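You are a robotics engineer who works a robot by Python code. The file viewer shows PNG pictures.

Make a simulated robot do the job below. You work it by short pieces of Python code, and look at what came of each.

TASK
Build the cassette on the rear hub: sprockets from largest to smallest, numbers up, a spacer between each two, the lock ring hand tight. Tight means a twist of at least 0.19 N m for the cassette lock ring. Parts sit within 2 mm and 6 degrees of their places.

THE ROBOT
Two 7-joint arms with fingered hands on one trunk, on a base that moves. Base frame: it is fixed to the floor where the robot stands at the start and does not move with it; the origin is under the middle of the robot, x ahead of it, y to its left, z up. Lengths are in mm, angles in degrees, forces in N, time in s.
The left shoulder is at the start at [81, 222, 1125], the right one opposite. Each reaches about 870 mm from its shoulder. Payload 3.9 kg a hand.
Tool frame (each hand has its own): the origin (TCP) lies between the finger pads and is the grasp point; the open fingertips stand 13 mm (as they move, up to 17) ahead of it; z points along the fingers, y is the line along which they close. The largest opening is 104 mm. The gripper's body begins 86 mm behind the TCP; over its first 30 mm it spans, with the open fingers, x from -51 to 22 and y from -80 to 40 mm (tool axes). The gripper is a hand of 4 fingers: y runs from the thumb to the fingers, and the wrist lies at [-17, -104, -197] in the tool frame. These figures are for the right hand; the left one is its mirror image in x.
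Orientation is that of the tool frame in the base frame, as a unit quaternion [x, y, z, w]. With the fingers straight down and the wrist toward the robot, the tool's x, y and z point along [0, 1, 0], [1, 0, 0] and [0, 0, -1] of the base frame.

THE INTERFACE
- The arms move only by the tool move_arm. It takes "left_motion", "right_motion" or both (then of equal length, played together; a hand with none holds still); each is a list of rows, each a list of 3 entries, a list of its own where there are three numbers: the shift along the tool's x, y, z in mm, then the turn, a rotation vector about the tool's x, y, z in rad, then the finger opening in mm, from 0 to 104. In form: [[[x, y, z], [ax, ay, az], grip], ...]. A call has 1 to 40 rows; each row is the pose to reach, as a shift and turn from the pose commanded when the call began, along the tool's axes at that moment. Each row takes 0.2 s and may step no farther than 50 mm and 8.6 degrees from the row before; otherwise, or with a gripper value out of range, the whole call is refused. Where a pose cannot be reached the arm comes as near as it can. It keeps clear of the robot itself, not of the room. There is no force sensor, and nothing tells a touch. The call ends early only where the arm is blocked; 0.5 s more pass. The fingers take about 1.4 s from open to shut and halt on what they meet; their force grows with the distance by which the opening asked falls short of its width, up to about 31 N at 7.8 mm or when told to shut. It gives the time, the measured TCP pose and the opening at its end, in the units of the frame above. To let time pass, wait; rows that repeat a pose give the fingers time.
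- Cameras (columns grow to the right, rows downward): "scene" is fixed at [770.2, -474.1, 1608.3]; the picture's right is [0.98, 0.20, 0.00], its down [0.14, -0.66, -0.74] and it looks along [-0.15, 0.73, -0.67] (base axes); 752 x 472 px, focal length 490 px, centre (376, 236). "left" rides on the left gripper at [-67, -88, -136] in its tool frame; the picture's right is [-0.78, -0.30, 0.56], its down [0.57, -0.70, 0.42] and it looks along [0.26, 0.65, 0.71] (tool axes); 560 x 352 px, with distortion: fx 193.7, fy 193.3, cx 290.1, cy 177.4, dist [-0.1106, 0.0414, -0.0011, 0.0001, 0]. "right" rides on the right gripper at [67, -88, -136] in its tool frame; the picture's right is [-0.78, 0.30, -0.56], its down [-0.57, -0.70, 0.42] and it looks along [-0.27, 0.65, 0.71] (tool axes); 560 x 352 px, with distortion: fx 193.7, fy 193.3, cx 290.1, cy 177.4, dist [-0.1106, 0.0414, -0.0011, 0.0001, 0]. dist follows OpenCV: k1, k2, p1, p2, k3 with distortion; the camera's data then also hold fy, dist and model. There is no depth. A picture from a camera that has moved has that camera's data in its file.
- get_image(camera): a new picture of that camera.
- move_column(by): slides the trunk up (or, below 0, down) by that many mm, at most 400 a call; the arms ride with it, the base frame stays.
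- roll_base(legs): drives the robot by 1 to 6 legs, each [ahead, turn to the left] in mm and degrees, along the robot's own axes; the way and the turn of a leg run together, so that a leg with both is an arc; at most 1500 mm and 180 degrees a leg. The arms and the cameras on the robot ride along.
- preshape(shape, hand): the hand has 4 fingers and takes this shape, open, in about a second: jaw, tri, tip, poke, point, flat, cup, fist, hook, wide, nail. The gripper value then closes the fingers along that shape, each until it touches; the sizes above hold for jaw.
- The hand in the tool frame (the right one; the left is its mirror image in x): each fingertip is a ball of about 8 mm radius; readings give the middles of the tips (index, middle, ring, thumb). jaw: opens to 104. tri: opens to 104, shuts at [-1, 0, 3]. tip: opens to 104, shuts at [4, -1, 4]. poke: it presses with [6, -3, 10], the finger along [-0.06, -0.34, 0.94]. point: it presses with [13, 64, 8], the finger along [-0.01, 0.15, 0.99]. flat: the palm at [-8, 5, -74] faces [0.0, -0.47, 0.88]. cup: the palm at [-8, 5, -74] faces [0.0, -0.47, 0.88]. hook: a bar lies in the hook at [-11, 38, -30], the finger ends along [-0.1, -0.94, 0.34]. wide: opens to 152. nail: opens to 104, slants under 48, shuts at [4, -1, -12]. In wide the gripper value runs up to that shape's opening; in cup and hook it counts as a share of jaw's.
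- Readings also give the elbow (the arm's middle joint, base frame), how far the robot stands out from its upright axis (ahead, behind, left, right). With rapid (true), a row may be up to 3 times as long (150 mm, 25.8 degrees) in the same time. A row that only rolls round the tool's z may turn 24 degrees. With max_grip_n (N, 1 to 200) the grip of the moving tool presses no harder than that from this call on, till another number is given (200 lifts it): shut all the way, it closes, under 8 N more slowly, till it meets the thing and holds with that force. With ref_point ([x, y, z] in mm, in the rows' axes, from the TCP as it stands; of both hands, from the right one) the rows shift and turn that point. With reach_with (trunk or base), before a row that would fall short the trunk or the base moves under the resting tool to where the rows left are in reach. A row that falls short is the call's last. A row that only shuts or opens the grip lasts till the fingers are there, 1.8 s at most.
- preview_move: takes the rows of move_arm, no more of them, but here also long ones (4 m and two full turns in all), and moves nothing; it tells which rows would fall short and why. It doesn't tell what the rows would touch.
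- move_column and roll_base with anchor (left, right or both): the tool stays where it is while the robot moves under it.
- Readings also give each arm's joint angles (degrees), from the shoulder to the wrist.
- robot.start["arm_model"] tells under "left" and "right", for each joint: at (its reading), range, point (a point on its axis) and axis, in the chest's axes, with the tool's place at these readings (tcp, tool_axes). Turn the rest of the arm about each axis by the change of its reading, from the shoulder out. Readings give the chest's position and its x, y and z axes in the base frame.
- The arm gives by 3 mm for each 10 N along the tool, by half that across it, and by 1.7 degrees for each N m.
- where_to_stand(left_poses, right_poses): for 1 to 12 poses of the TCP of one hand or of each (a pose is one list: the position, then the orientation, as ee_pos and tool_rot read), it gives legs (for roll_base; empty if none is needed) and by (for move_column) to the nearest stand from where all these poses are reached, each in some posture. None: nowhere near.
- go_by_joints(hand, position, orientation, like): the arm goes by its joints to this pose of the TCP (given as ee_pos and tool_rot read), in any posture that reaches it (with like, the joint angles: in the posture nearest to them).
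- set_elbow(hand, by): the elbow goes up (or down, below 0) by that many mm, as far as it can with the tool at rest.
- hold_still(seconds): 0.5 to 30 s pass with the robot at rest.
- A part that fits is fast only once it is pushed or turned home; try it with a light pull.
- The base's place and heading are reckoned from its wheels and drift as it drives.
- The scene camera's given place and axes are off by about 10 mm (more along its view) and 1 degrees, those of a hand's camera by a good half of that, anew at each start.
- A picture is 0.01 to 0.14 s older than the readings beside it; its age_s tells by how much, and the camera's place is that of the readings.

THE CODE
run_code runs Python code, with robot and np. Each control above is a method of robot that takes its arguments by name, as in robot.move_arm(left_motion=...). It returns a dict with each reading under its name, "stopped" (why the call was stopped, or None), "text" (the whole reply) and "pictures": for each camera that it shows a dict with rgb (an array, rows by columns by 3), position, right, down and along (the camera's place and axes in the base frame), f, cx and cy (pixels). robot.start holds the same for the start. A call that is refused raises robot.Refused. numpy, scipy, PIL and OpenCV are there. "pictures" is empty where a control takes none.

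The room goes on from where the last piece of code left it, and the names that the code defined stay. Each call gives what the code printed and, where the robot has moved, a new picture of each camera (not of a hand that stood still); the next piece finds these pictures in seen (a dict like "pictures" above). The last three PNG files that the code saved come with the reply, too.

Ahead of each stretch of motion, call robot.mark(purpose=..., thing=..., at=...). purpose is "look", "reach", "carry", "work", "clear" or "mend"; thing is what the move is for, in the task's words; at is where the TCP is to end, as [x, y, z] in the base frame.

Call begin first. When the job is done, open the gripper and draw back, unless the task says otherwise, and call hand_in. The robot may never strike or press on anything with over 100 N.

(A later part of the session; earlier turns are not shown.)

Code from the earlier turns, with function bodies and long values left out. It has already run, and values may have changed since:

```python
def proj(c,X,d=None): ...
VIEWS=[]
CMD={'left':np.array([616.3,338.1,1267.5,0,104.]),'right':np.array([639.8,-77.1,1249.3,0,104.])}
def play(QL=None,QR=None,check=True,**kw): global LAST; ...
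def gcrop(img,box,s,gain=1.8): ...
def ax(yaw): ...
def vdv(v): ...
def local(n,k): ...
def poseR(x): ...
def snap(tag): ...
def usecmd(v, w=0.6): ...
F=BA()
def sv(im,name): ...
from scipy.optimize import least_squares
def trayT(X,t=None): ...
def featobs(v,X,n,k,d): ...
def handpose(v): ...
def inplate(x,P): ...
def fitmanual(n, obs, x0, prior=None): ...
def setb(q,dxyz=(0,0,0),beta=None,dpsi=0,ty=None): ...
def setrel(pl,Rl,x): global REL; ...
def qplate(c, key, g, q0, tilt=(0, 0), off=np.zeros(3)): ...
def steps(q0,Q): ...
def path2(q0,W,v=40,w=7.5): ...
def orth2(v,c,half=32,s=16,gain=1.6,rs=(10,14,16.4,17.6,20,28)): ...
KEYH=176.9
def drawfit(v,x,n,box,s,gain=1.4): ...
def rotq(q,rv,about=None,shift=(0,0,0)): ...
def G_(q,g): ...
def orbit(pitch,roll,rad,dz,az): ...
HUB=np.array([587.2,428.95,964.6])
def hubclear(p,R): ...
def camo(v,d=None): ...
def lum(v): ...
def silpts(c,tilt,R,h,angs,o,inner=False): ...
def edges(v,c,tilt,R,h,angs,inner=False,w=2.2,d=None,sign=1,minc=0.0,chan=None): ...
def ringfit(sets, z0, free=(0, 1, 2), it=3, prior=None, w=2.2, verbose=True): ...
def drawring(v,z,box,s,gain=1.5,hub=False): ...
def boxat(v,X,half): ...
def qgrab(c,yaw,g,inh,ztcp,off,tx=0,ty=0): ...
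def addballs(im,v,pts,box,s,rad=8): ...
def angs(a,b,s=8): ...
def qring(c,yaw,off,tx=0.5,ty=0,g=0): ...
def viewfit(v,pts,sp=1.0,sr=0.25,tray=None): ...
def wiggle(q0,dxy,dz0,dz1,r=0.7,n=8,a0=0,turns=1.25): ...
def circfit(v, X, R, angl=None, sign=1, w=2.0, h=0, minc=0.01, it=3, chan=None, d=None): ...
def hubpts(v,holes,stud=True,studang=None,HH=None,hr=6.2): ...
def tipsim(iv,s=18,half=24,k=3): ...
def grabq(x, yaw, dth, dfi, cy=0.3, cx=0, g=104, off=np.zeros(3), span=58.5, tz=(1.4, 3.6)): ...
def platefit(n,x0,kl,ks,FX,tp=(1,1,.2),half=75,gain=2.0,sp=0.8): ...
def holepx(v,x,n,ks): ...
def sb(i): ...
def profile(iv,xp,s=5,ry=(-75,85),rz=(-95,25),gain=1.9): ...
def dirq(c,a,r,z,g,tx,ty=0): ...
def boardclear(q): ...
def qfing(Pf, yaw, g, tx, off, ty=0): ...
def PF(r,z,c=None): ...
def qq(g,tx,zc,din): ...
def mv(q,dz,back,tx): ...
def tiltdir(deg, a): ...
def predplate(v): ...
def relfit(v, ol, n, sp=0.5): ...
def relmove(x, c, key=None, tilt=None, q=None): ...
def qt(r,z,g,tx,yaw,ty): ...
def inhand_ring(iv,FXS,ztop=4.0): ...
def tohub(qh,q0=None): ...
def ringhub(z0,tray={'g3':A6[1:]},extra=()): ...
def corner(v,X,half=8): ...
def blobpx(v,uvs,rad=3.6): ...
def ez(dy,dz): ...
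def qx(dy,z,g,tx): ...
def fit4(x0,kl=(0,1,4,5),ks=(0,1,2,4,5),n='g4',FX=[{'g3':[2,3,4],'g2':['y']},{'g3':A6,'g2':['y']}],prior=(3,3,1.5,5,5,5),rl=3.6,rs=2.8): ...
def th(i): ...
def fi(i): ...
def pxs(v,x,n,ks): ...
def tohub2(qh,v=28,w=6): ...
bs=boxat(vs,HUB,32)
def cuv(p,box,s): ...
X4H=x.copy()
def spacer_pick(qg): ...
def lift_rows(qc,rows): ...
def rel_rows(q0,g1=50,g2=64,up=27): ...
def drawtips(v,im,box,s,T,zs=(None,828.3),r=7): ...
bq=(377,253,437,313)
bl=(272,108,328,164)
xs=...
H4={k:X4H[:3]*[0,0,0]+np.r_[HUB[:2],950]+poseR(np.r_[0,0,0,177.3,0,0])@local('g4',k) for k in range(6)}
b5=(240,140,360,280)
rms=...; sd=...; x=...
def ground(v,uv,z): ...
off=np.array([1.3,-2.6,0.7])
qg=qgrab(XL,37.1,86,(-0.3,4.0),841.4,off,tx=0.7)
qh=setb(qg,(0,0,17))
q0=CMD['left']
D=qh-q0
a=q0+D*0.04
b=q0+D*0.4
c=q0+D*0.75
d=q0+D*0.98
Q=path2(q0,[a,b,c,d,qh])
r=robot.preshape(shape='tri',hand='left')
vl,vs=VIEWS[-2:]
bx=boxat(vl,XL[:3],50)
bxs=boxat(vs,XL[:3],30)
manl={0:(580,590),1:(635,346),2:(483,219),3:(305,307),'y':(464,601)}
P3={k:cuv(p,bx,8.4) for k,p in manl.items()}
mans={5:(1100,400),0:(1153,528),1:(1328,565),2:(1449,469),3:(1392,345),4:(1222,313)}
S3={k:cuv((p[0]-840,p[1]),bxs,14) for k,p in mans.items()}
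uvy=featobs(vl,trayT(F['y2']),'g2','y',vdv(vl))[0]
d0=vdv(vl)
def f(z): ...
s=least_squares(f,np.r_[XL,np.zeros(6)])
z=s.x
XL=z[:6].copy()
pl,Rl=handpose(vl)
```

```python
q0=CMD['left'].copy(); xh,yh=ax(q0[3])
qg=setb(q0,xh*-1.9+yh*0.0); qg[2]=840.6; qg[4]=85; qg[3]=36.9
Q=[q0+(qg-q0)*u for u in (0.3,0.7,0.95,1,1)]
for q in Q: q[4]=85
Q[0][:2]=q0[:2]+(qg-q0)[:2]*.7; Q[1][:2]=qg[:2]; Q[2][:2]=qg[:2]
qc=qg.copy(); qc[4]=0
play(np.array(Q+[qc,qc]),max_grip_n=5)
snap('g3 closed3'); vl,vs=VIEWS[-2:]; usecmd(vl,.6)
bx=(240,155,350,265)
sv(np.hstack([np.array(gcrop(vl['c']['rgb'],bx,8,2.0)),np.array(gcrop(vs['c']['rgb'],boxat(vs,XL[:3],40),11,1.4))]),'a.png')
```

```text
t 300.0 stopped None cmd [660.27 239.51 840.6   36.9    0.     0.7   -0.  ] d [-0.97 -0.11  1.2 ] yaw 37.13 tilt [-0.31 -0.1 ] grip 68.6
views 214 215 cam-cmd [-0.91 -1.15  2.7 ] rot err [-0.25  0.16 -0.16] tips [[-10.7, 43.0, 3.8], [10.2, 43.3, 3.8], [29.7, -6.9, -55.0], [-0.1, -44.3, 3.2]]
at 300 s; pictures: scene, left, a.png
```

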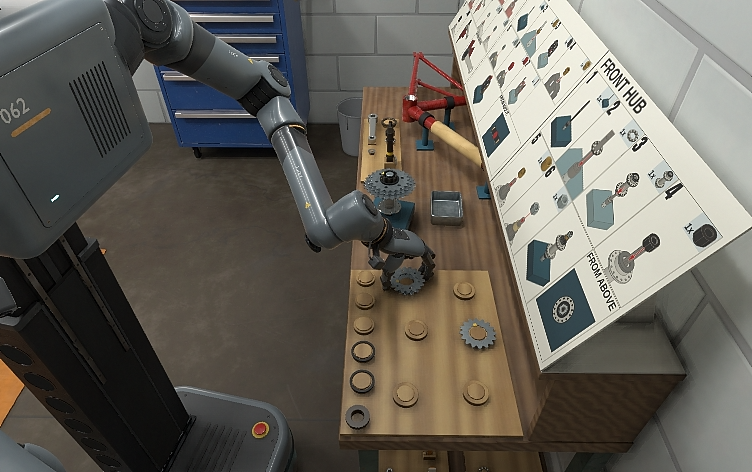

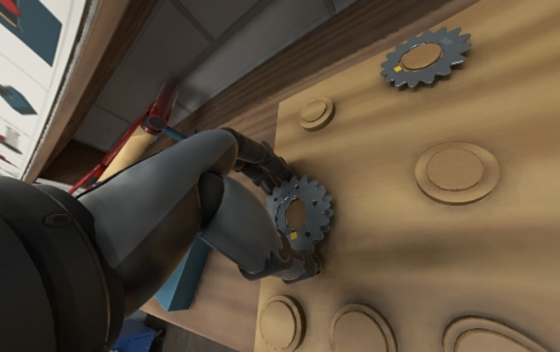

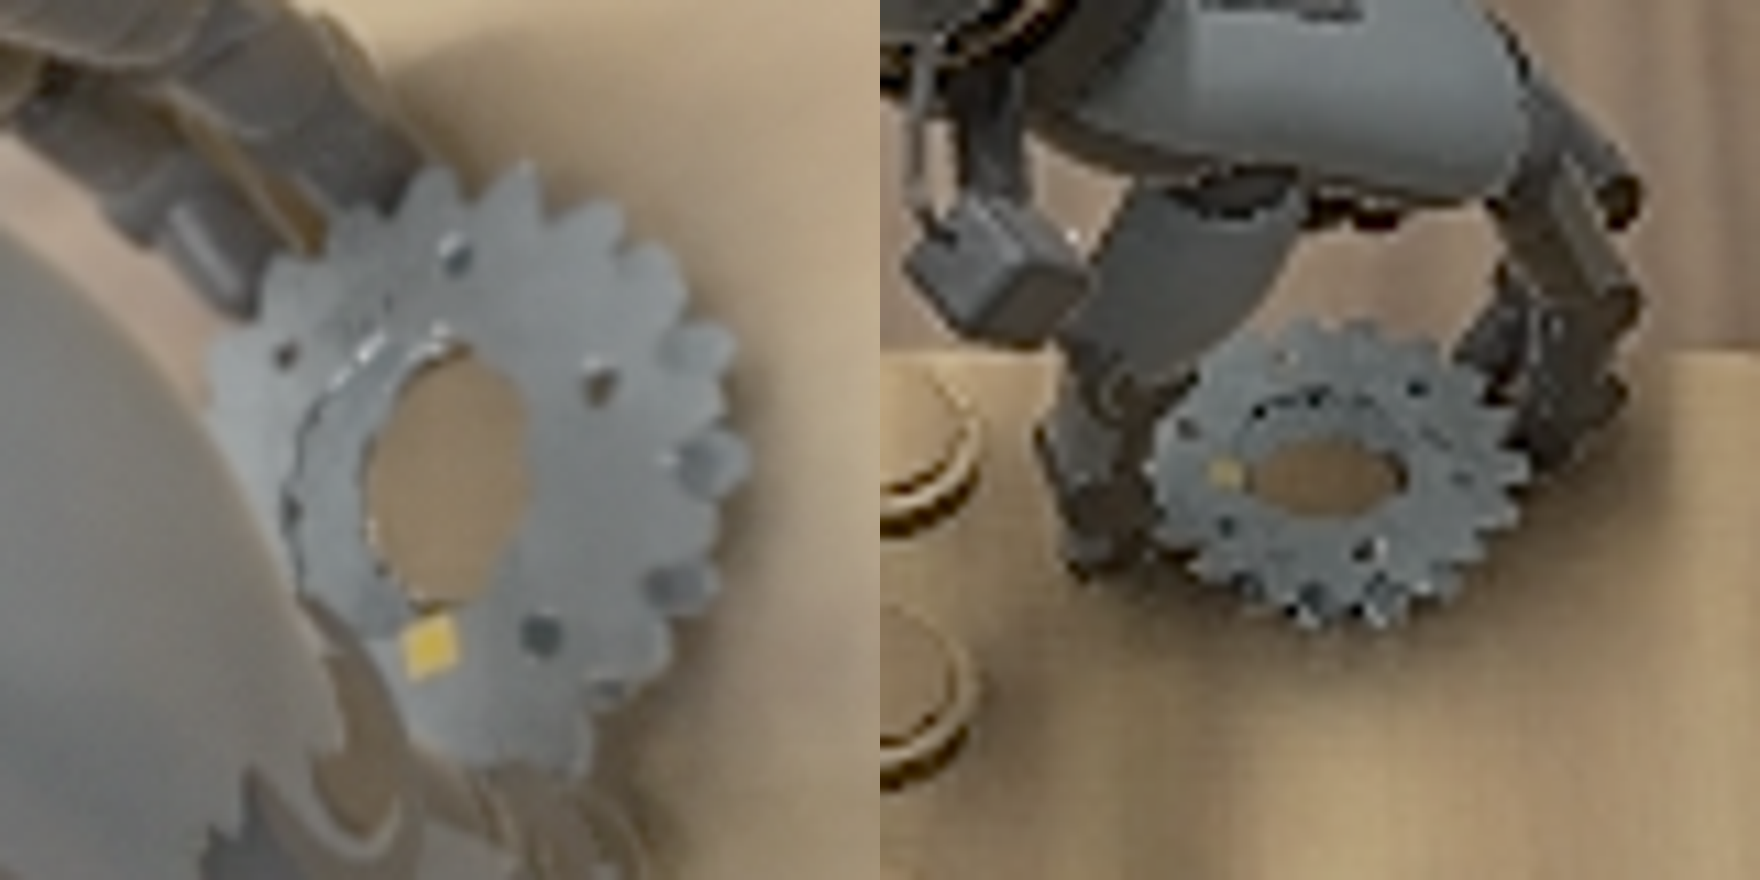

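```python
def fitboth(n,P,S,x0,fixed=(),zprior=None,sp=1.3,sr=.25,show=True):
    d0=vdv(vl)
    def f(z):
        d=d0+np.r_[z[6:9],np.radians(z[9:12])]
        r=[(proj(vl['c'],z[:3]+poseR(z)@local(n,k),d)[0]-u)/.25 for k,u in P.items()]+[(proj(vs['c'],z[:3]+poseR(z)@local(n,k),vdv(vs))[0]-u)/.2 for k,u in S.items()]
        r+=[(proj(vl['c'],X,d)[0]-u)/sg for X,u,sg in fixed]+[z[6:9]/sp,z[9:]/sr]
        if zprior is not None: r.append((z[:6]-x0)/np.array(zprior))
        return np.concatenate(r)
    s=least_squares(f,np.r_[x0,np.zeros(6)]); z=s.x; vl['d']=d0+np.r_[z[6:9],np.radians(z[9:12])]
    pl,Rl=handpose(vl); sd=np.sqrt(np.diag(np.linalg.inv(s.jac.T@s.jac)))[:6]
    if show: print('plate',z[:6],'sd',sd,'maxres',np.abs(s.fun).max().round(1),'\n true-cmd',pl-CMD['left'][:3],'in hand',Rl.T@(z[:3]-pl),'normal',np.degrees((Rl.T@poseR(z))[:2,2]))
    return z[:6]
def y2fix(): return [(trayT(F['y2']),featobs(vl,trayT(F['y2']),'g2','y',vdv(vl))[0],.4)]
P3={k:cuv(p,bx,8) for k,p in {0:(541,636),1:(598,385),2:(455,254),3:(287,354),'y':(431,647)}.items()}
bxs=boxat(vs,XL[:3],40)
S3={k:cuv((p[0]-880,p[1]),bxs,11) for k,p in {5:(1187,428),0:(1228,526),1:(1368,551),2:(1462,478),3:(1417,385),'y':(1226,472)}.items()}
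vl.pop('d',None); x=fitboth('g3',P3,S3,XL,y2fix(),zprior=[5,5,.4,5,2,2])
P3[0],P3[3]=blobpx(vl,[P3[0],P3[3]],2.6)
def ypx(v,u,rad=4.5):
    im=v['c']['rgb'].astype(float); w0=np.clip((im[...,0]+im[...,1])/2-im[...,2]*1.25,0,None); u=np.array(u,float)
    yy,xx=np.mgrid[:im.shape[0],:im.shape[1]]
    for _ in range(3):
        m=(xx-u[0])**2+(yy-u[1])**2<=rad**2; w=np.clip(w0-0.4*w0[m].max(),0,None)*m; u=np.array([(w*xx).sum(),(w*yy).sum()])/w.sum()
    return u
y0=ypx(vl,P3['y'])
q0=CMD['left'].copy()
play(lift_rows(q0,[(0,.7),(0,1.8),(0,3.2),(0,4.5)]),max_grip_n=5)
snap('g3 test3'); vl,vs=VIEWS[-2:]; usecmd(vl,.6)
print(ypx(vl,y0)-y0,blobpx(vl,[P3[0],P3[3]],2.6)-[P3[0],P3[3]])
sv(np.hstack([np.array(gcrop(vl['c']['rgb'],bx,8,2.0)),np.array(gcrop(vs['c']['rgb'],bxs,11,1.4))]),'a.png')
```

```text
plate [ 662.48  239.39  840.8  -153.27   -2.76   -1.63] sd [0.17 0.37 0.35 0.3  0.53 0.55] maxres 2.1 
 true-cmd [ 0.33 -1.82  1.11] in hand [0.24 2.52 0.89] normal [ 3.28 -0.05]
t 301.2 stopped None cmd [660.27 239.51 845.1   36.9    0.     0.7   -0.  ] d [-0.57 -1.61 -0.3 ] yaw 37.13 tilt [-0.82 -0.36] grip 68.1
views 216 217 cam-cmd [-1.38 -1.33 -0.49] rot err [ 0.09 -0.   -0.19] tips [[-11.0, 40.4, 4.3], [10.7, 42.2, 2.8], [30.1, -5.6, -62.3], [-0.1, -44.3, 3.2]]
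[0.17 0.12] [[ 0.39 -0.17]
 [-1.26  0.07]]
at 301 s; pictures: scene, left, a.png
```

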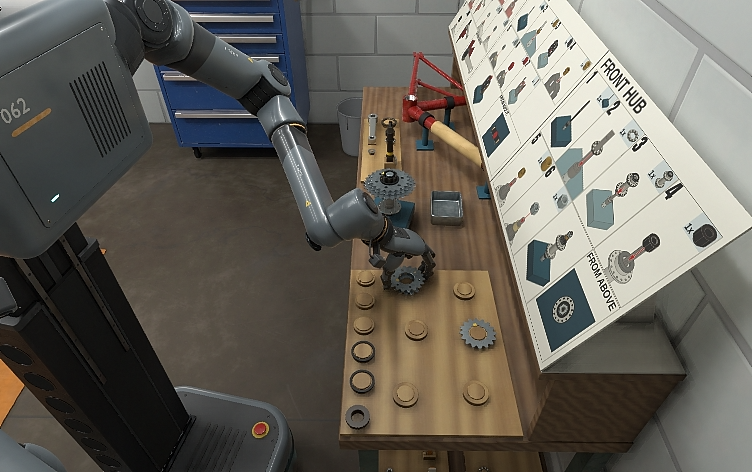

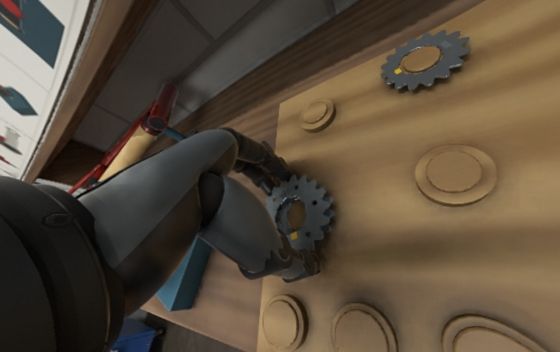

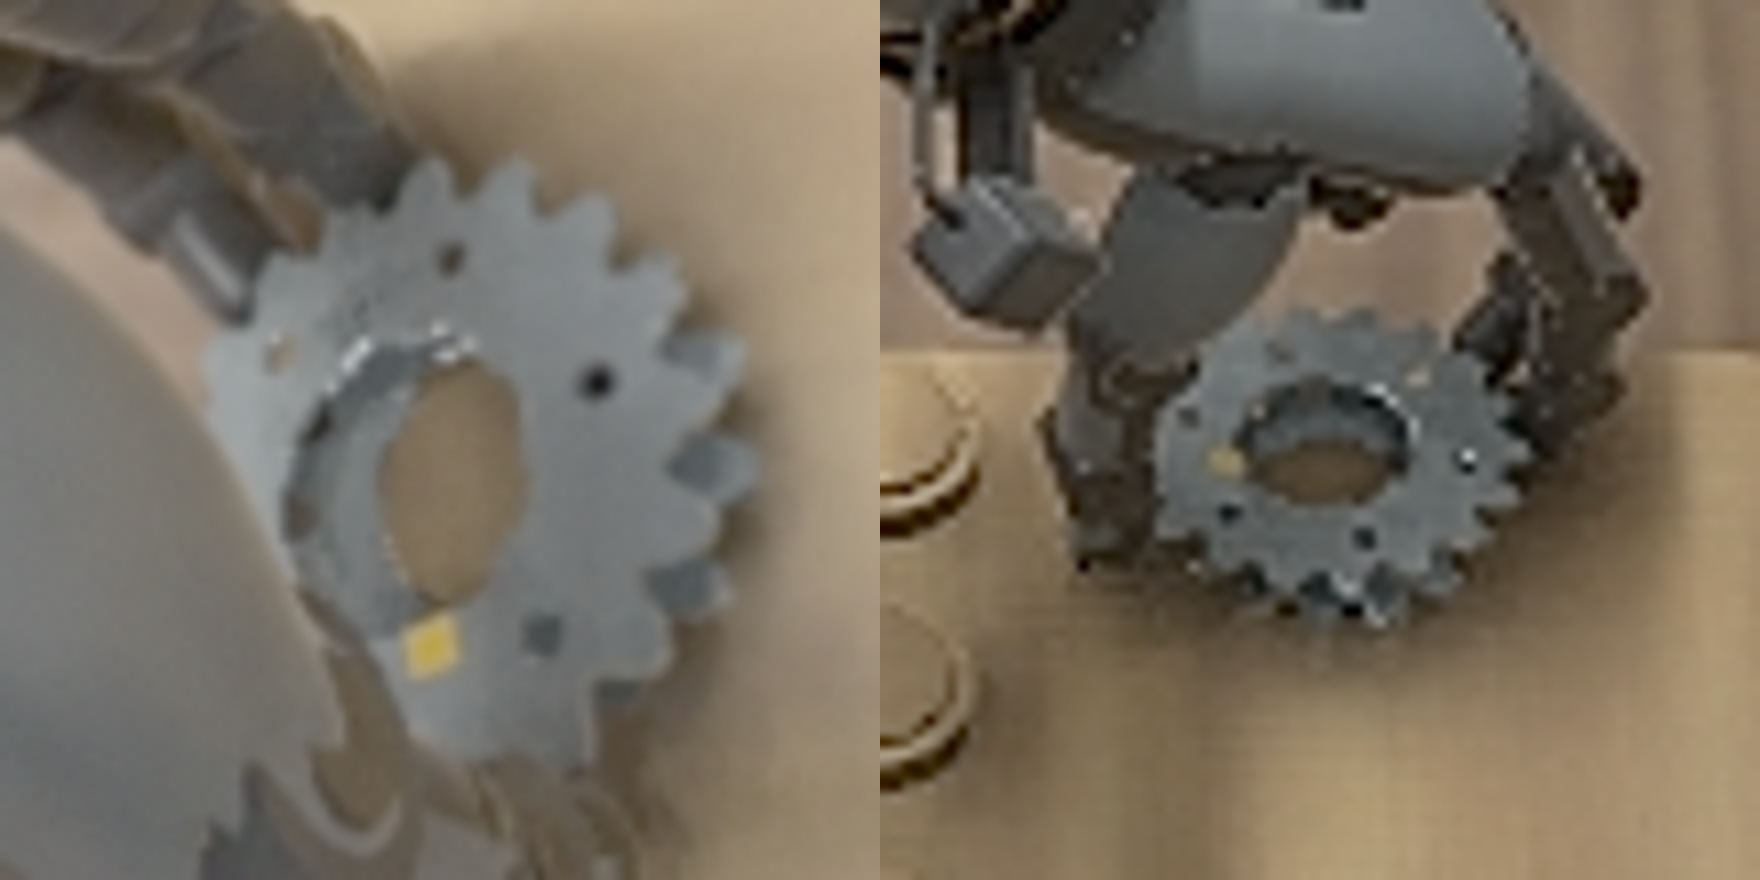

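```python
y0=ypx(vl,y0); h0=blobpx(vl,[P3[1],P3[2]],2.6)
q0=CMD['left'].copy()
play(lift_rows(q0,[(0,.4),(0,.8),(0,1.4),(0,2)]),max_grip_n=8)
snap('g3 test4'); vl,vs=VIEWS[-2:]; usecmd(vl,.6)
print(ypx(vl,y0)-y0,blobpx(vl,h0,2.6)-h0)
sv(np.hstack([np.array(gcrop(vl['c']['rgb'],bx,8,2.0)),np.array(gcrop(vs['c']['rgb'],bxs,11,1.4))]),'a.png')
```

```text
t 302.4 stopped None cmd [660.27 239.51 847.1   36.9    0.     0.7   -0.  ] d [ 1.33 -0.31  0.1 ] yaw 37.13 tilt [-0.82 -0.36] grip 61.2
views 218 219 cam-cmd [-0.44 -1.01  0.41] rot err [ 0.12  0.13 -0.2 ] tips [[-10.1, 39.6, 4.1], [10.9, 33.6, 3.3], [29.6, -4.5, -63.0], [0.0, -40.9, 2.4]]
[-3.09 -3.29] [[-3.57 -2.39]
 [-3.96 -2.63]]
at 302 s; pictures: scene, left, a.png
```

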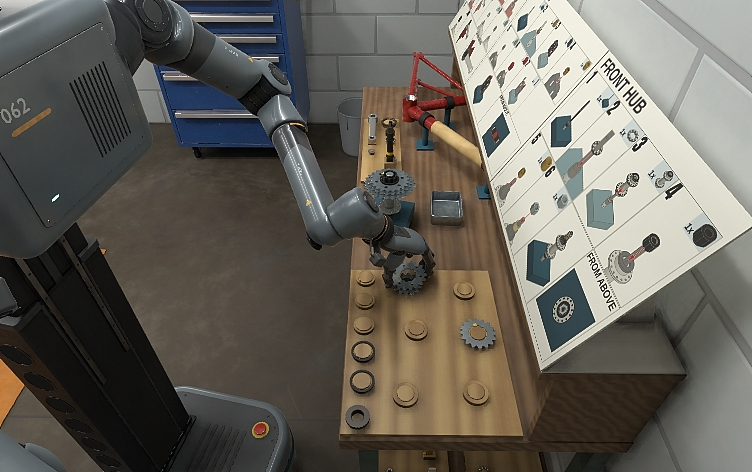

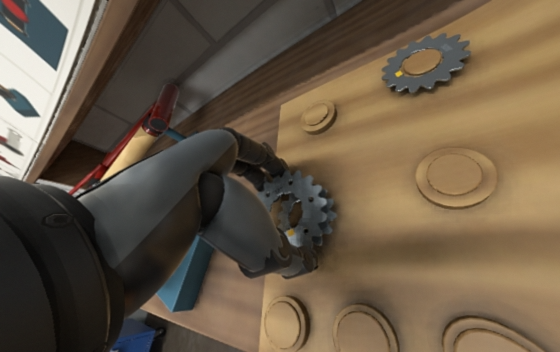

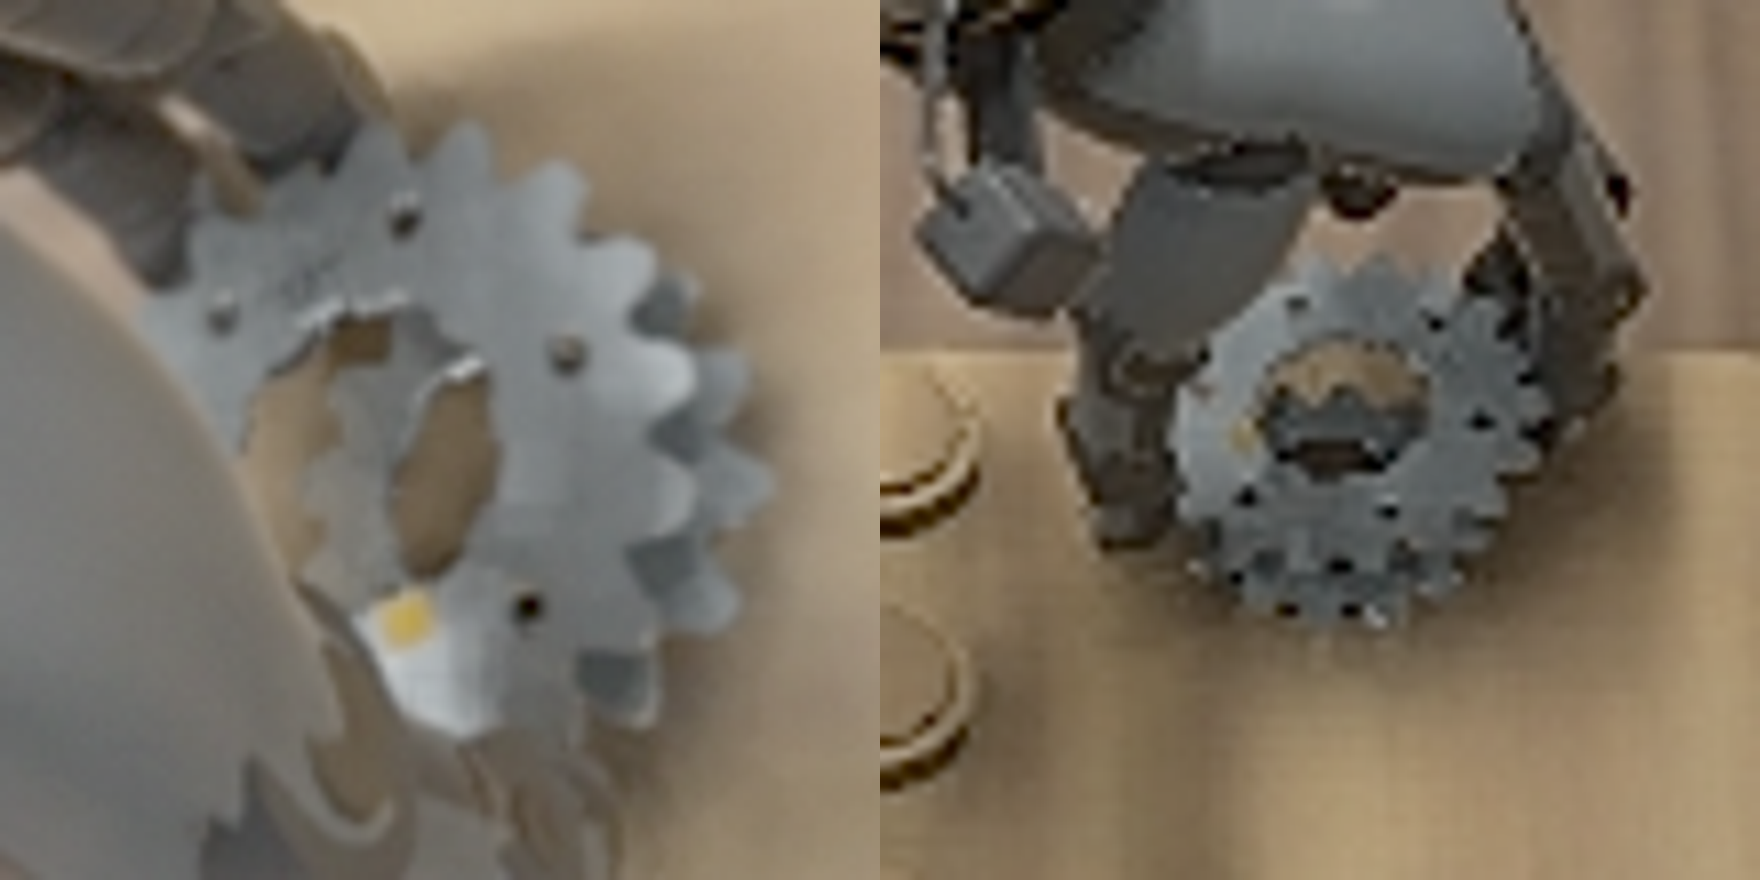

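```python
P3={k:cuv(p,bx,8) for k,p in {0:(527,606),1:(566,355),2:(404,216),3:(223,315),'y':(406,620)}.items()}
S3={k:cuv((p[0]-880,p[1]),bxs,11) for k,p in {5:(1205,390),0:(1246,496),1:(1388,512),2:(1483,420),3:(1436,322),4:(1298,304),'y':(1246,437)}.items()}
vl.pop('d',None); x=fitboth('g3',P3,S3,XL+[0,0,12,0,0,0],y2fix(),zprior=[9,9,9,9,15,15])
pl,Rl=handpose(vl); setrel(pl,Rl,x)
T=pl+np.array(vl['r']['left_fingertips'])[[0,1,3]]@Rl.T; print(np.round(inplate(x,T),1))
sv(np.hstack([drawfit(vl,x,'g3',bx,8,2.0),drawfit(vs,x,'g3',bxs,11,1.4)]),'a.png')
qh=qplate(np.r_[HUB[:2],969],KEYH,0,np.r_[0,0,0,7,0,0,0],off=np.array([-0.5,1,1.2])); print(qh)
```

```text
plate [ 665.14  241.34  852.51 -152.33    5.87   -6.94] sd [0.17 0.62 0.67 0.32 0.6  0.69] maxres 1.4 
 true-cmd [ 1.16 -1.92  0.7 ] in hand [ 0.79  5.14 -4.78] normal [-0.4  -9.82]
[[  34.2   18.1  -14.6]
 [  28.5   57.4  -12.9]
 [  46.6 -142.2    0.8]]
[581.94 426.52 963.97   6.     0.     9.86  -0.4 ]
at 302 s; pictures: a.png
```

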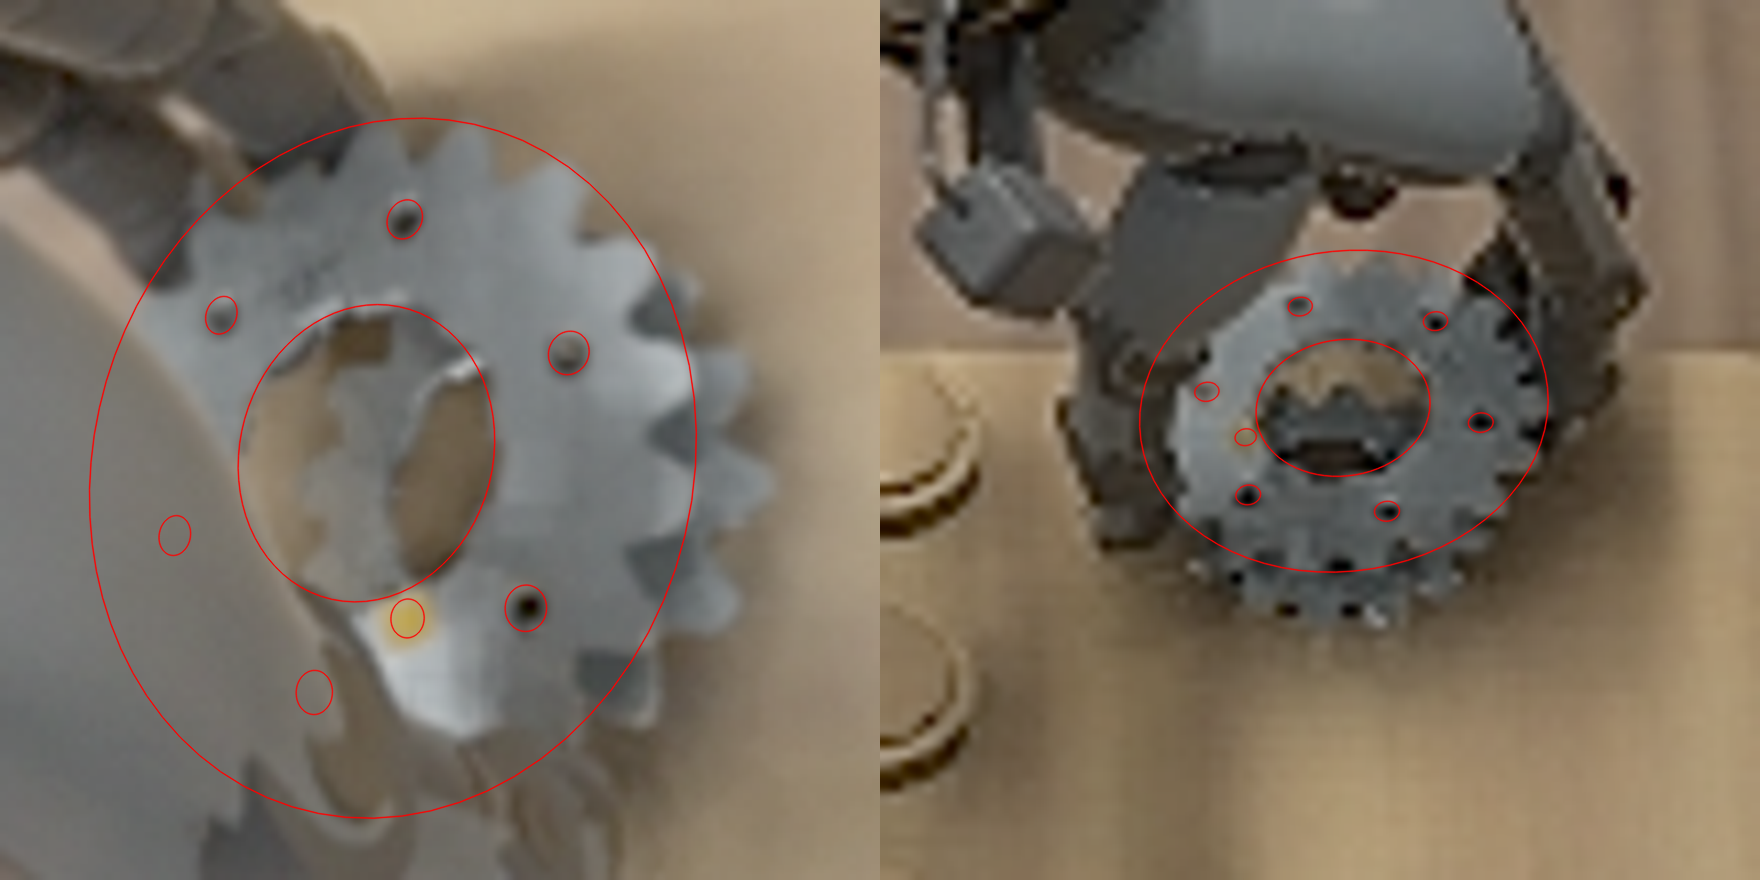

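```python
q0=CMD['left'].copy()
Q=np.array([setb(q0,(0,0,-2)),setb(q0,(0,0,-4)),setb(q0,(0,0,-4.6)),setb(q0,(0,0,-4.6)),setb(q0,(0,0,-4.6)),setb(q0,(0,0,-4.6))]); Q[:,4]=(0,0,0,68,76,86)
play(Q,max_grip_n=8)
snap('g3 reset'); vl,vs=VIEWS[-2:]; usecmd(vl,.6)
sv(np.hstack([np.array(gcrop(vl['c']['rgb'],bx,8,2.0)),np.array(gcrop(vs['c']['rgb'],bxs,11,1.4))]),'a.png')
```

```text
t 304.5 stopped None cmd [660.27 239.51 842.5   36.9   86.     0.7   -0.  ] d [-0.27 -0.51 -0.1 ] yaw 37.13 tilt [-0.82 -0.36] grip 86.2
views 220 221 cam-cmd [-1.05 -1.42  1.25] rot err [ 0.16  0.14 -0.1 ] tips [[-10.6, 49.5, 4.1], [10.2, 51.5, 4.0], [30.0, -7.7, -54.1], [0.3, -51.8, 2.7]]
at 305 s; pictures: scene, left, a.png
```

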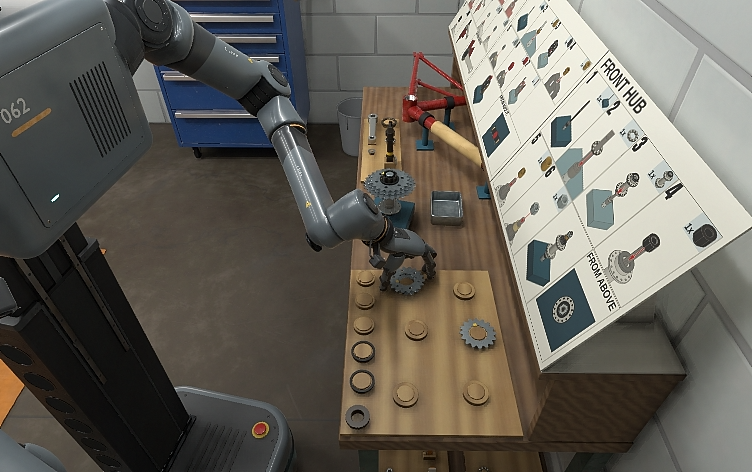

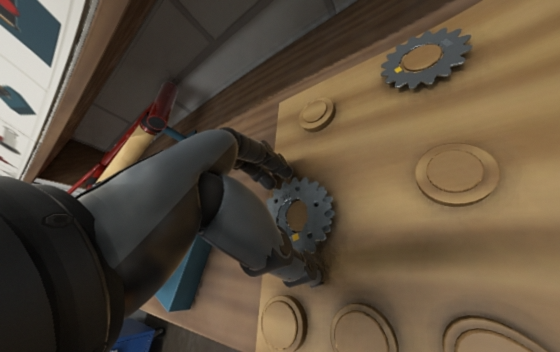

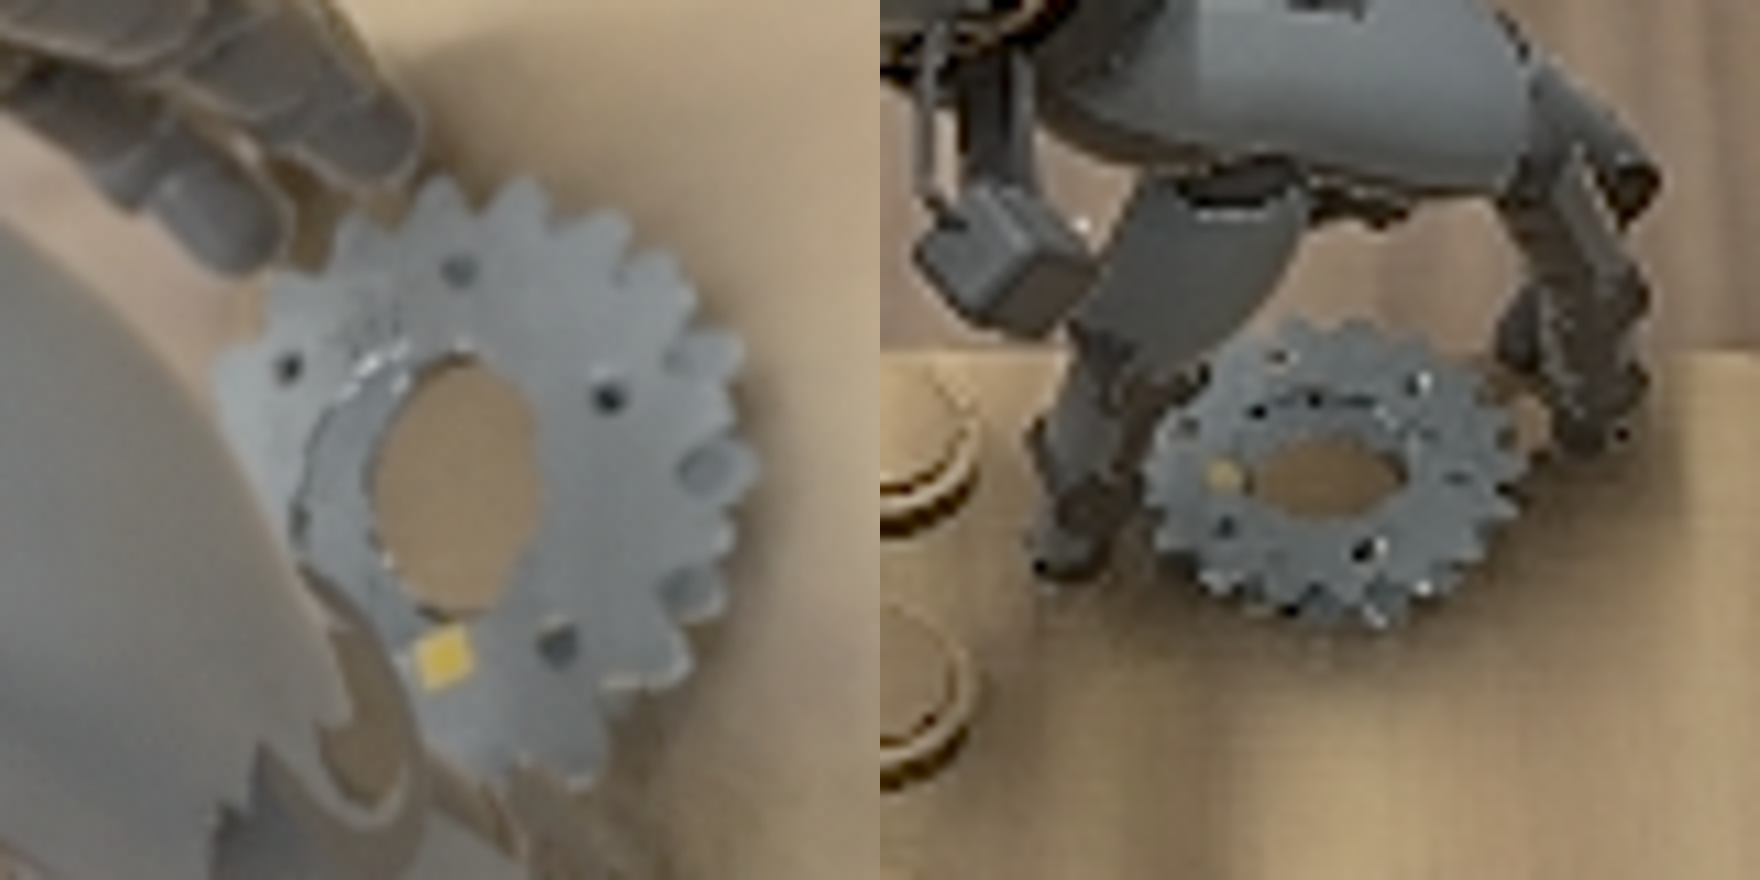

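```python
P3={k:cuv(p,bx,8) for k,p in {0:(558,648),1:(609,398),2:(459,270),3:(289,368),'y':(444,658)}.items()}
S3={k:cuv((p[0]-880,p[1]),bxs,11) for k,p in {5:(1187,428),0:(1227,526),1:(1366,551),2:(1460,478),3:(1416,385),4:(1279,358),'y':(1223,475)}.items()}
vl.pop('d',None); x=fitboth('g3',P3,S3,np.r_[662.4,239.3,840.2,-153,0,0],y2fix(),zprior=[5,5,.2,5,.3,.3])
Pb={k:cuv(p,bx,8) for k,p in {0:(541,636),1:(598,385),2:(455,254),3:(287,354),'y':(431,647)}.items()}
Sb={k:cuv((p[0]-880,p[1]),bxs,11) for k,p in {5:(1187,428),0:(1228,526),1:(1368,551),2:(1462,478),3:(1417,385),'y':(1226,472)}.items()}
vl,vs=VIEWS[214],VIEWS[215]; vl.pop('d',None); fitboth('g3',Pb,Sb,np.r_[662.4,239.3,840.2,-153,0,0],y2fix(),zprior=[5,5,.2,5,.3,.3])
vl,vs=VIEWS[220],VIEWS[221]
for iv in (150,156,184): 
    print(VIEWS[iv]['tag'],VIEWS[iv]['cmd'],VIEWS[iv]['r']['left_fingertips'])
```

```text
plate [ 662.01  239.88  840.26 -152.21   -0.31   -0.28] sd [0.16 0.26 0.19 0.25 0.26 0.27] maxres 1.9 
 true-cmd [ 0.87 -1.31  0.71] in hand [0.83 1.73 2.93] normal [ 0.54 -0.87]
plate [ 662.39  240.04  840.29 -152.99   -0.56   -0.32] sd [0.17 0.27 0.19 0.26 0.26 0.27] maxres 3.5 
 true-cmd [ 0.03 -1.92 -0.54] in hand [0.71 3.14 1.65] normal [ 0.83 -0.26]
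sp2 grip [592.79 169.09 841.7  -15.     0.     0.5    0.  ] [[-8.9, 22.0, 4.9], [10.6, 21.6, 4.1], [30.2, -6.9, -53.9], [-0.4, -33.9, 3.1]]
sp2 on [589.1  426.65 963.6  -15.     0.     0.5    0.  ] [[-8.9, 22.0, 4.9], [10.6, 21.9, 4.3], [30.1, -4.8, -62.5], [0.5, -32.7, 3.5]]
sp3 lifted [607.04 108.38 854.75 -15.     0.     0.5    0.  ] [[-8.6, 19.9, 4.0], [11.3, 20.4, 3.9], [30.1, -5.2, -63.3], [-0.1, -32.5, 3.2]]
at 305 s; pictures: none, as the robot has not moved
```

```python
XL=x.copy()
q0=CMD['left'].copy(); xh,yh=ax(q0[3])
qg=setb(q0,xh*0.6+yh*-0.8); qg[2]=841.8; qg[5]=-0.85; qg[3]=37.5
qc=qg.copy(); qc[4]=0
play(np.array([qg,qg,qc,qc]),max_grip_n=5)
snap('g3 closed5'); vl,vs=VIEWS[-2:]; usecmd(vl,.6)
ya=ypx(vl,P3['y']); ha=blobpx(vl,[P3[0],P3[1],P3[2],P3[3]],2.6)
ia=np.array(gcrop(vl['c']['rgb'],bx,8,2.0))
q0=CMD['left'].copy()
play(lift_rows(q0,[(0,.7),(0,1.8),(0,3.2),(0,5),(0,7)]),max_grip_n=5)
snap('g3 test5'); vl,vs=VIEWS[-2:]; usecmd(vl,.6)
print(ypx(vl,ya)-ya,blobpx(vl,ha,2.6)-ha)
sv(np.hstack([ia,np.array(gcrop(vl['c']['rgb'],bx,8,2.0))]),'a.png'); sv(np.array(gcrop(vs['c']['rgb'],bxs,11,1.4)),'b.png')
```

```text
t 306.7 stopped None cmd [659.27 239.51 841.8   37.5    0.    -0.85  -0.  ] d [ 1.73  0.19 -0.5 ] yaw 37.64 tilt [0.87 0.47] grip 71.5
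views 222 223 cam-cmd [-0.88 -1.06  0.65] rot err [ 0.13 -0.13 -0.09] tips [[-11.0, 40.8, 3.7], [10.6, 40.2, 4.4], [29.5, -7.2, -61.4], [-0.2, -44.3, 3.7]]
t 308.2 stopped None cmd [659.27 239.51 848.8   37.5    0.    -0.85  -0.  ] d [-0.07 -0.81 -0.4 ] yaw 37.64 tilt [0.87 0.47] grip 71.5
views 224 225 cam-cmd [-0.99 -0.54  0.08] rot err [ 0.09  0.01 -0.08] tips [[-11.0, 40.8, 3.7], [10.6, 40.2, 4.4], [29.7, -6.3, -61.5], [-0.2, -44.3, 3.7]]
[0.   0.08] [[-0.19  0.02]
 [-0.04 -0.25]
 [-0.12 -0.11]
 [ 0.45 -0.02]]
at 308 s; pictures: scene, left, a.png, b.png
```

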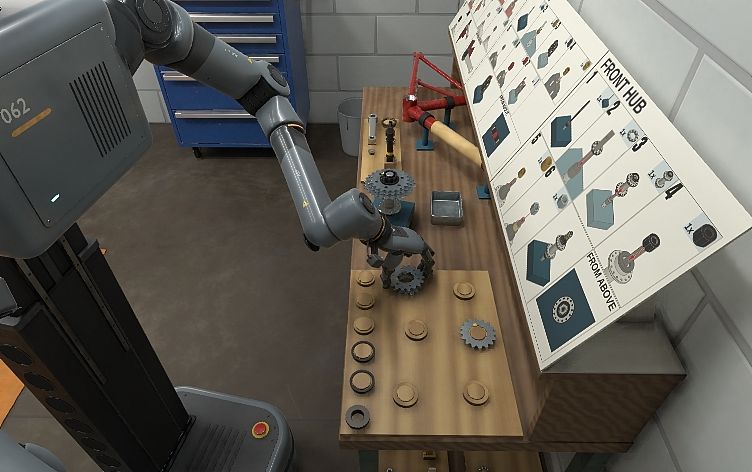

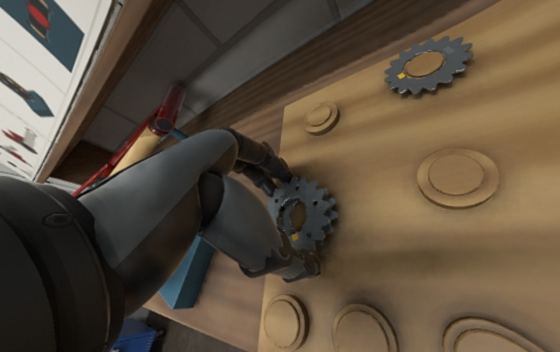

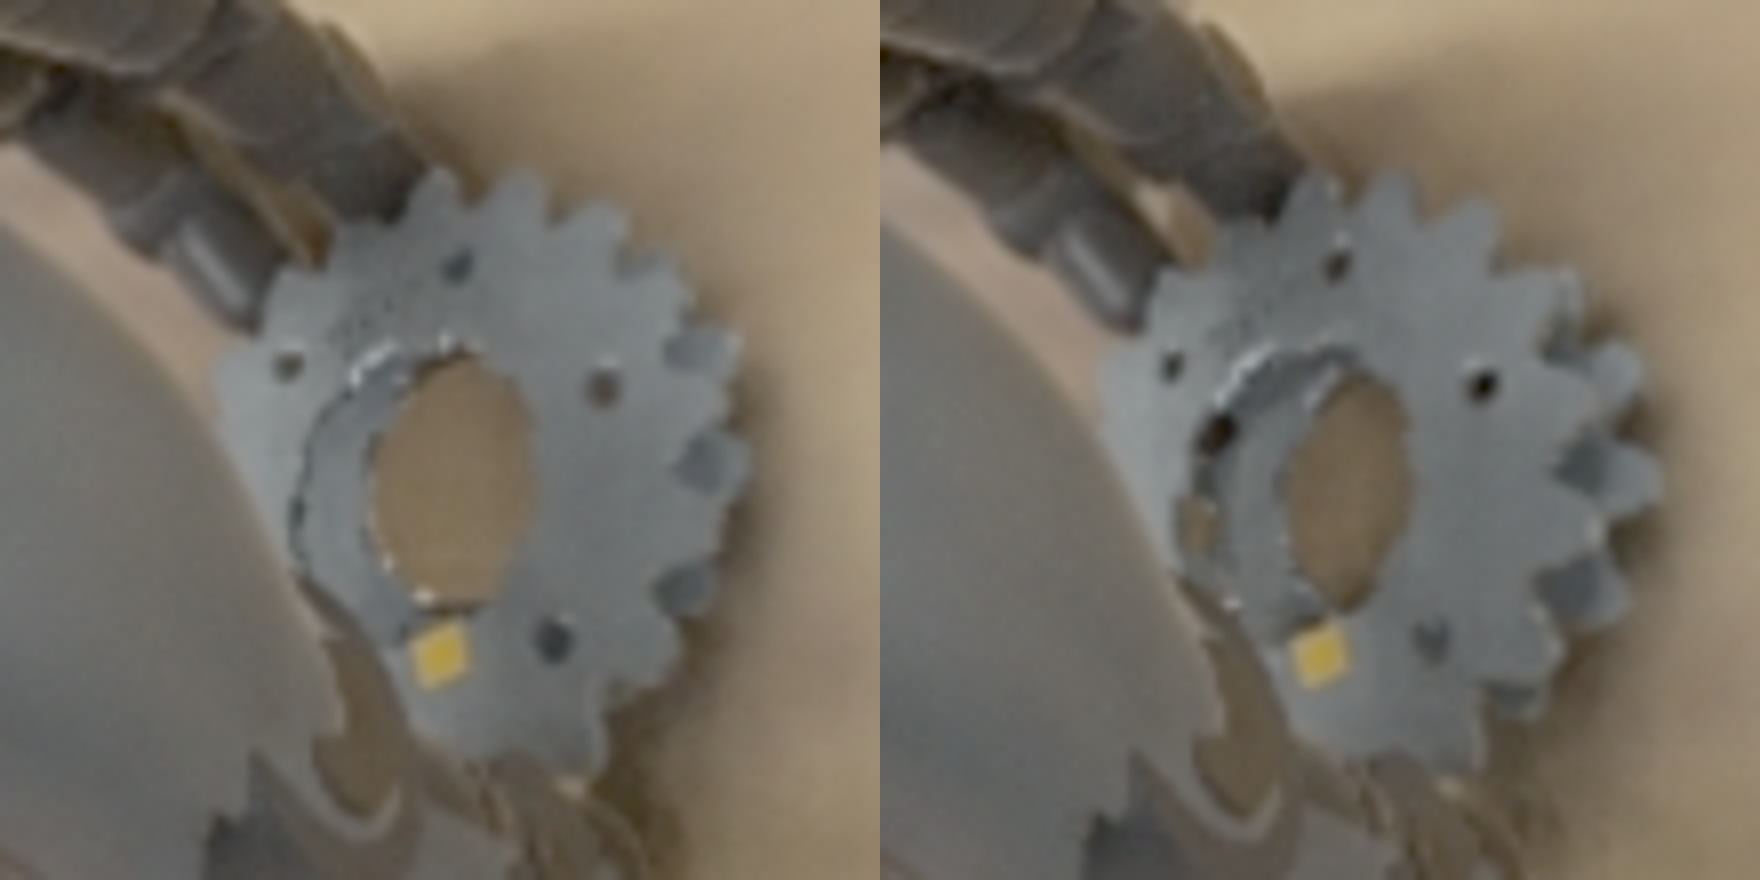

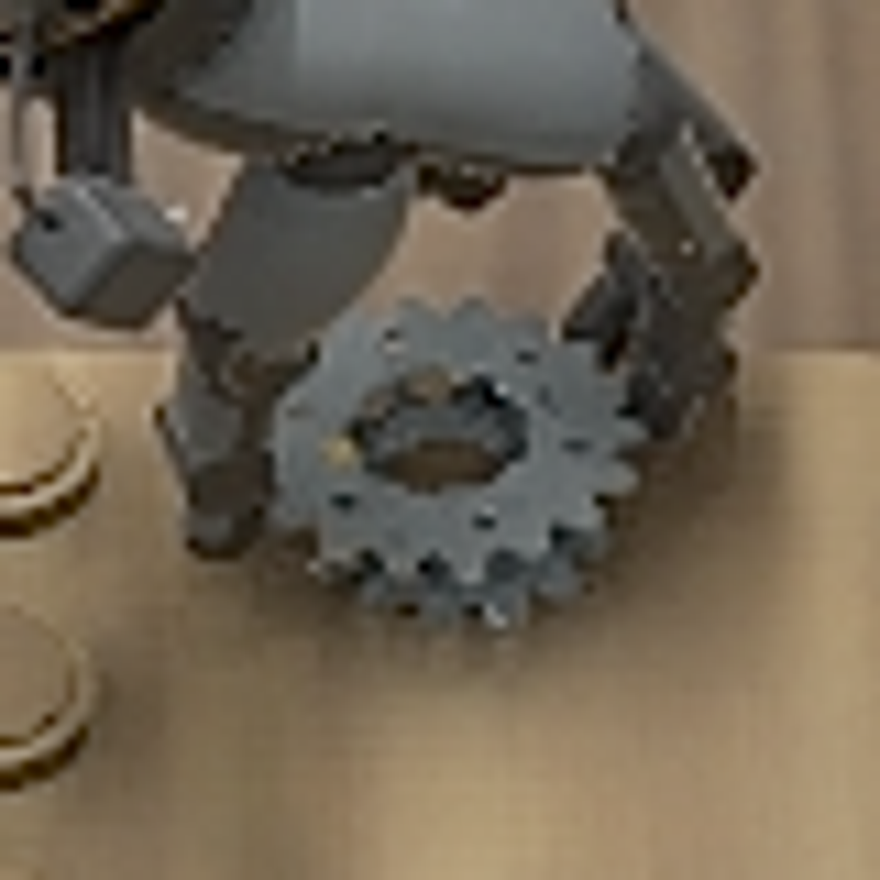

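```python
P3={k:cuv(p,bx,8) for k,p in {0:(552,642),1:(603,386),2:(457,265),3:(290,366),'y':(441,655)}.items()}
S3={k:cuv(p,bxs,11) for k,p in {5:(302,407),0:(344,499),1:(484,522),2:(576,446),3:(528,359),4:(394,342),'y':(341,451)}.items()}
vl.pop('d',None); x=fitboth('g3',P3,S3,np.r_[661.5,239.3,847.2,-152.5,0,0],y2fix(),zprior=[5,5,.4,5,.7,.7])
pl,Rl=handpose(vl); setrel(pl,Rl,x)
off=np.array([-0.5,0.5,1.2])
qh=qplate(np.r_[HUB[:2],969],KEYH,0,np.r_[0,0,0,7,0,0,0],off=off); print(qh)
def slowcarry(qh,v=13,w=2.5,up=10):
    q0=CMD['left']; D=qh-q0; L=np.linalg.norm(D[:2])
    a=q0+D*0.04; a[2]=q0[2]+22; b=q0+D*(1-130/L); b[2]=940; c=q0+D*(1-62/L); c[2]=qh[2]+up-2; d=q0+D*(1-10/L); d[2]=qh[2]+up-1
    return path2(q0,[a,b,c,d,qh],v=v,w=w)
Q=slowcarry(qh); print(len(Q),steps(CMD['left'],Q)); print(np.round(Q[::3,:4]))
robot.mark(purpose='carry',thing='fourth sprocket',at=[float(qh[0]),float(qh[1]),965.0])
ya=ypx(vl,ya)
play(Q,max_grip_n=5)
snap('g3 hub hover3'); vl,vs=VIEWS[-2:]; usecmd(vl,.6)
print(ypx(vl,ya)-ya)
sv(np.hstack([np.array(gcrop(vl['c']['rgb'],bx,8,1.8)),np.array(gcrop(vs['c']['rgb'],bs,13.75,1.4))]),'a.png')
```

```text
plate [ 661.01  239.37  847.54 -151.29   -2.33   -1.85] sd [0.16 0.36 0.34 0.26 0.4  0.43] maxres 3.3 
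 true-cmd [ 0.7  -1.14  0.13] in hand [0.17 1.41 1.41] normal [2.93 0.71]
[586.3  428.07 969.18   5.36   0.    -0.71   2.93]
22 (np.float64(12.980245121828009), np.float64(2.0703853811360293))
[[659. 241. 854.  37.]
 [653. 256. 886.  35.]
 [644. 280. 915.  31.]
 [633. 307. 941.  26.]
 [622. 337. 964.  21.]
 [609. 370. 977.  15.]
 [595. 407. 978.   9.]
 [586. 428. 969.   5.]]
t 313.0 stopped None cmd [586.3  428.07 969.18   5.36   0.    -0.71   2.93] d [ 0.1  -0.87  0.12] yaw 5.49 tilt [0.51 2.94] grip 69.3
views 226 227 cam-cmd [-0.31  0.29  1.03] rot err [-0.01 -0.16 -0.1 ] tips [[-11.0, 40.8, 3.7], [10.6, 40.2, 4.4], [29.8, -5.0, -62.7], [-0.2, -44.3, 3.7]]
[-0.03 -0.39]
at 313 s; pictures: scene, left, a.png
```

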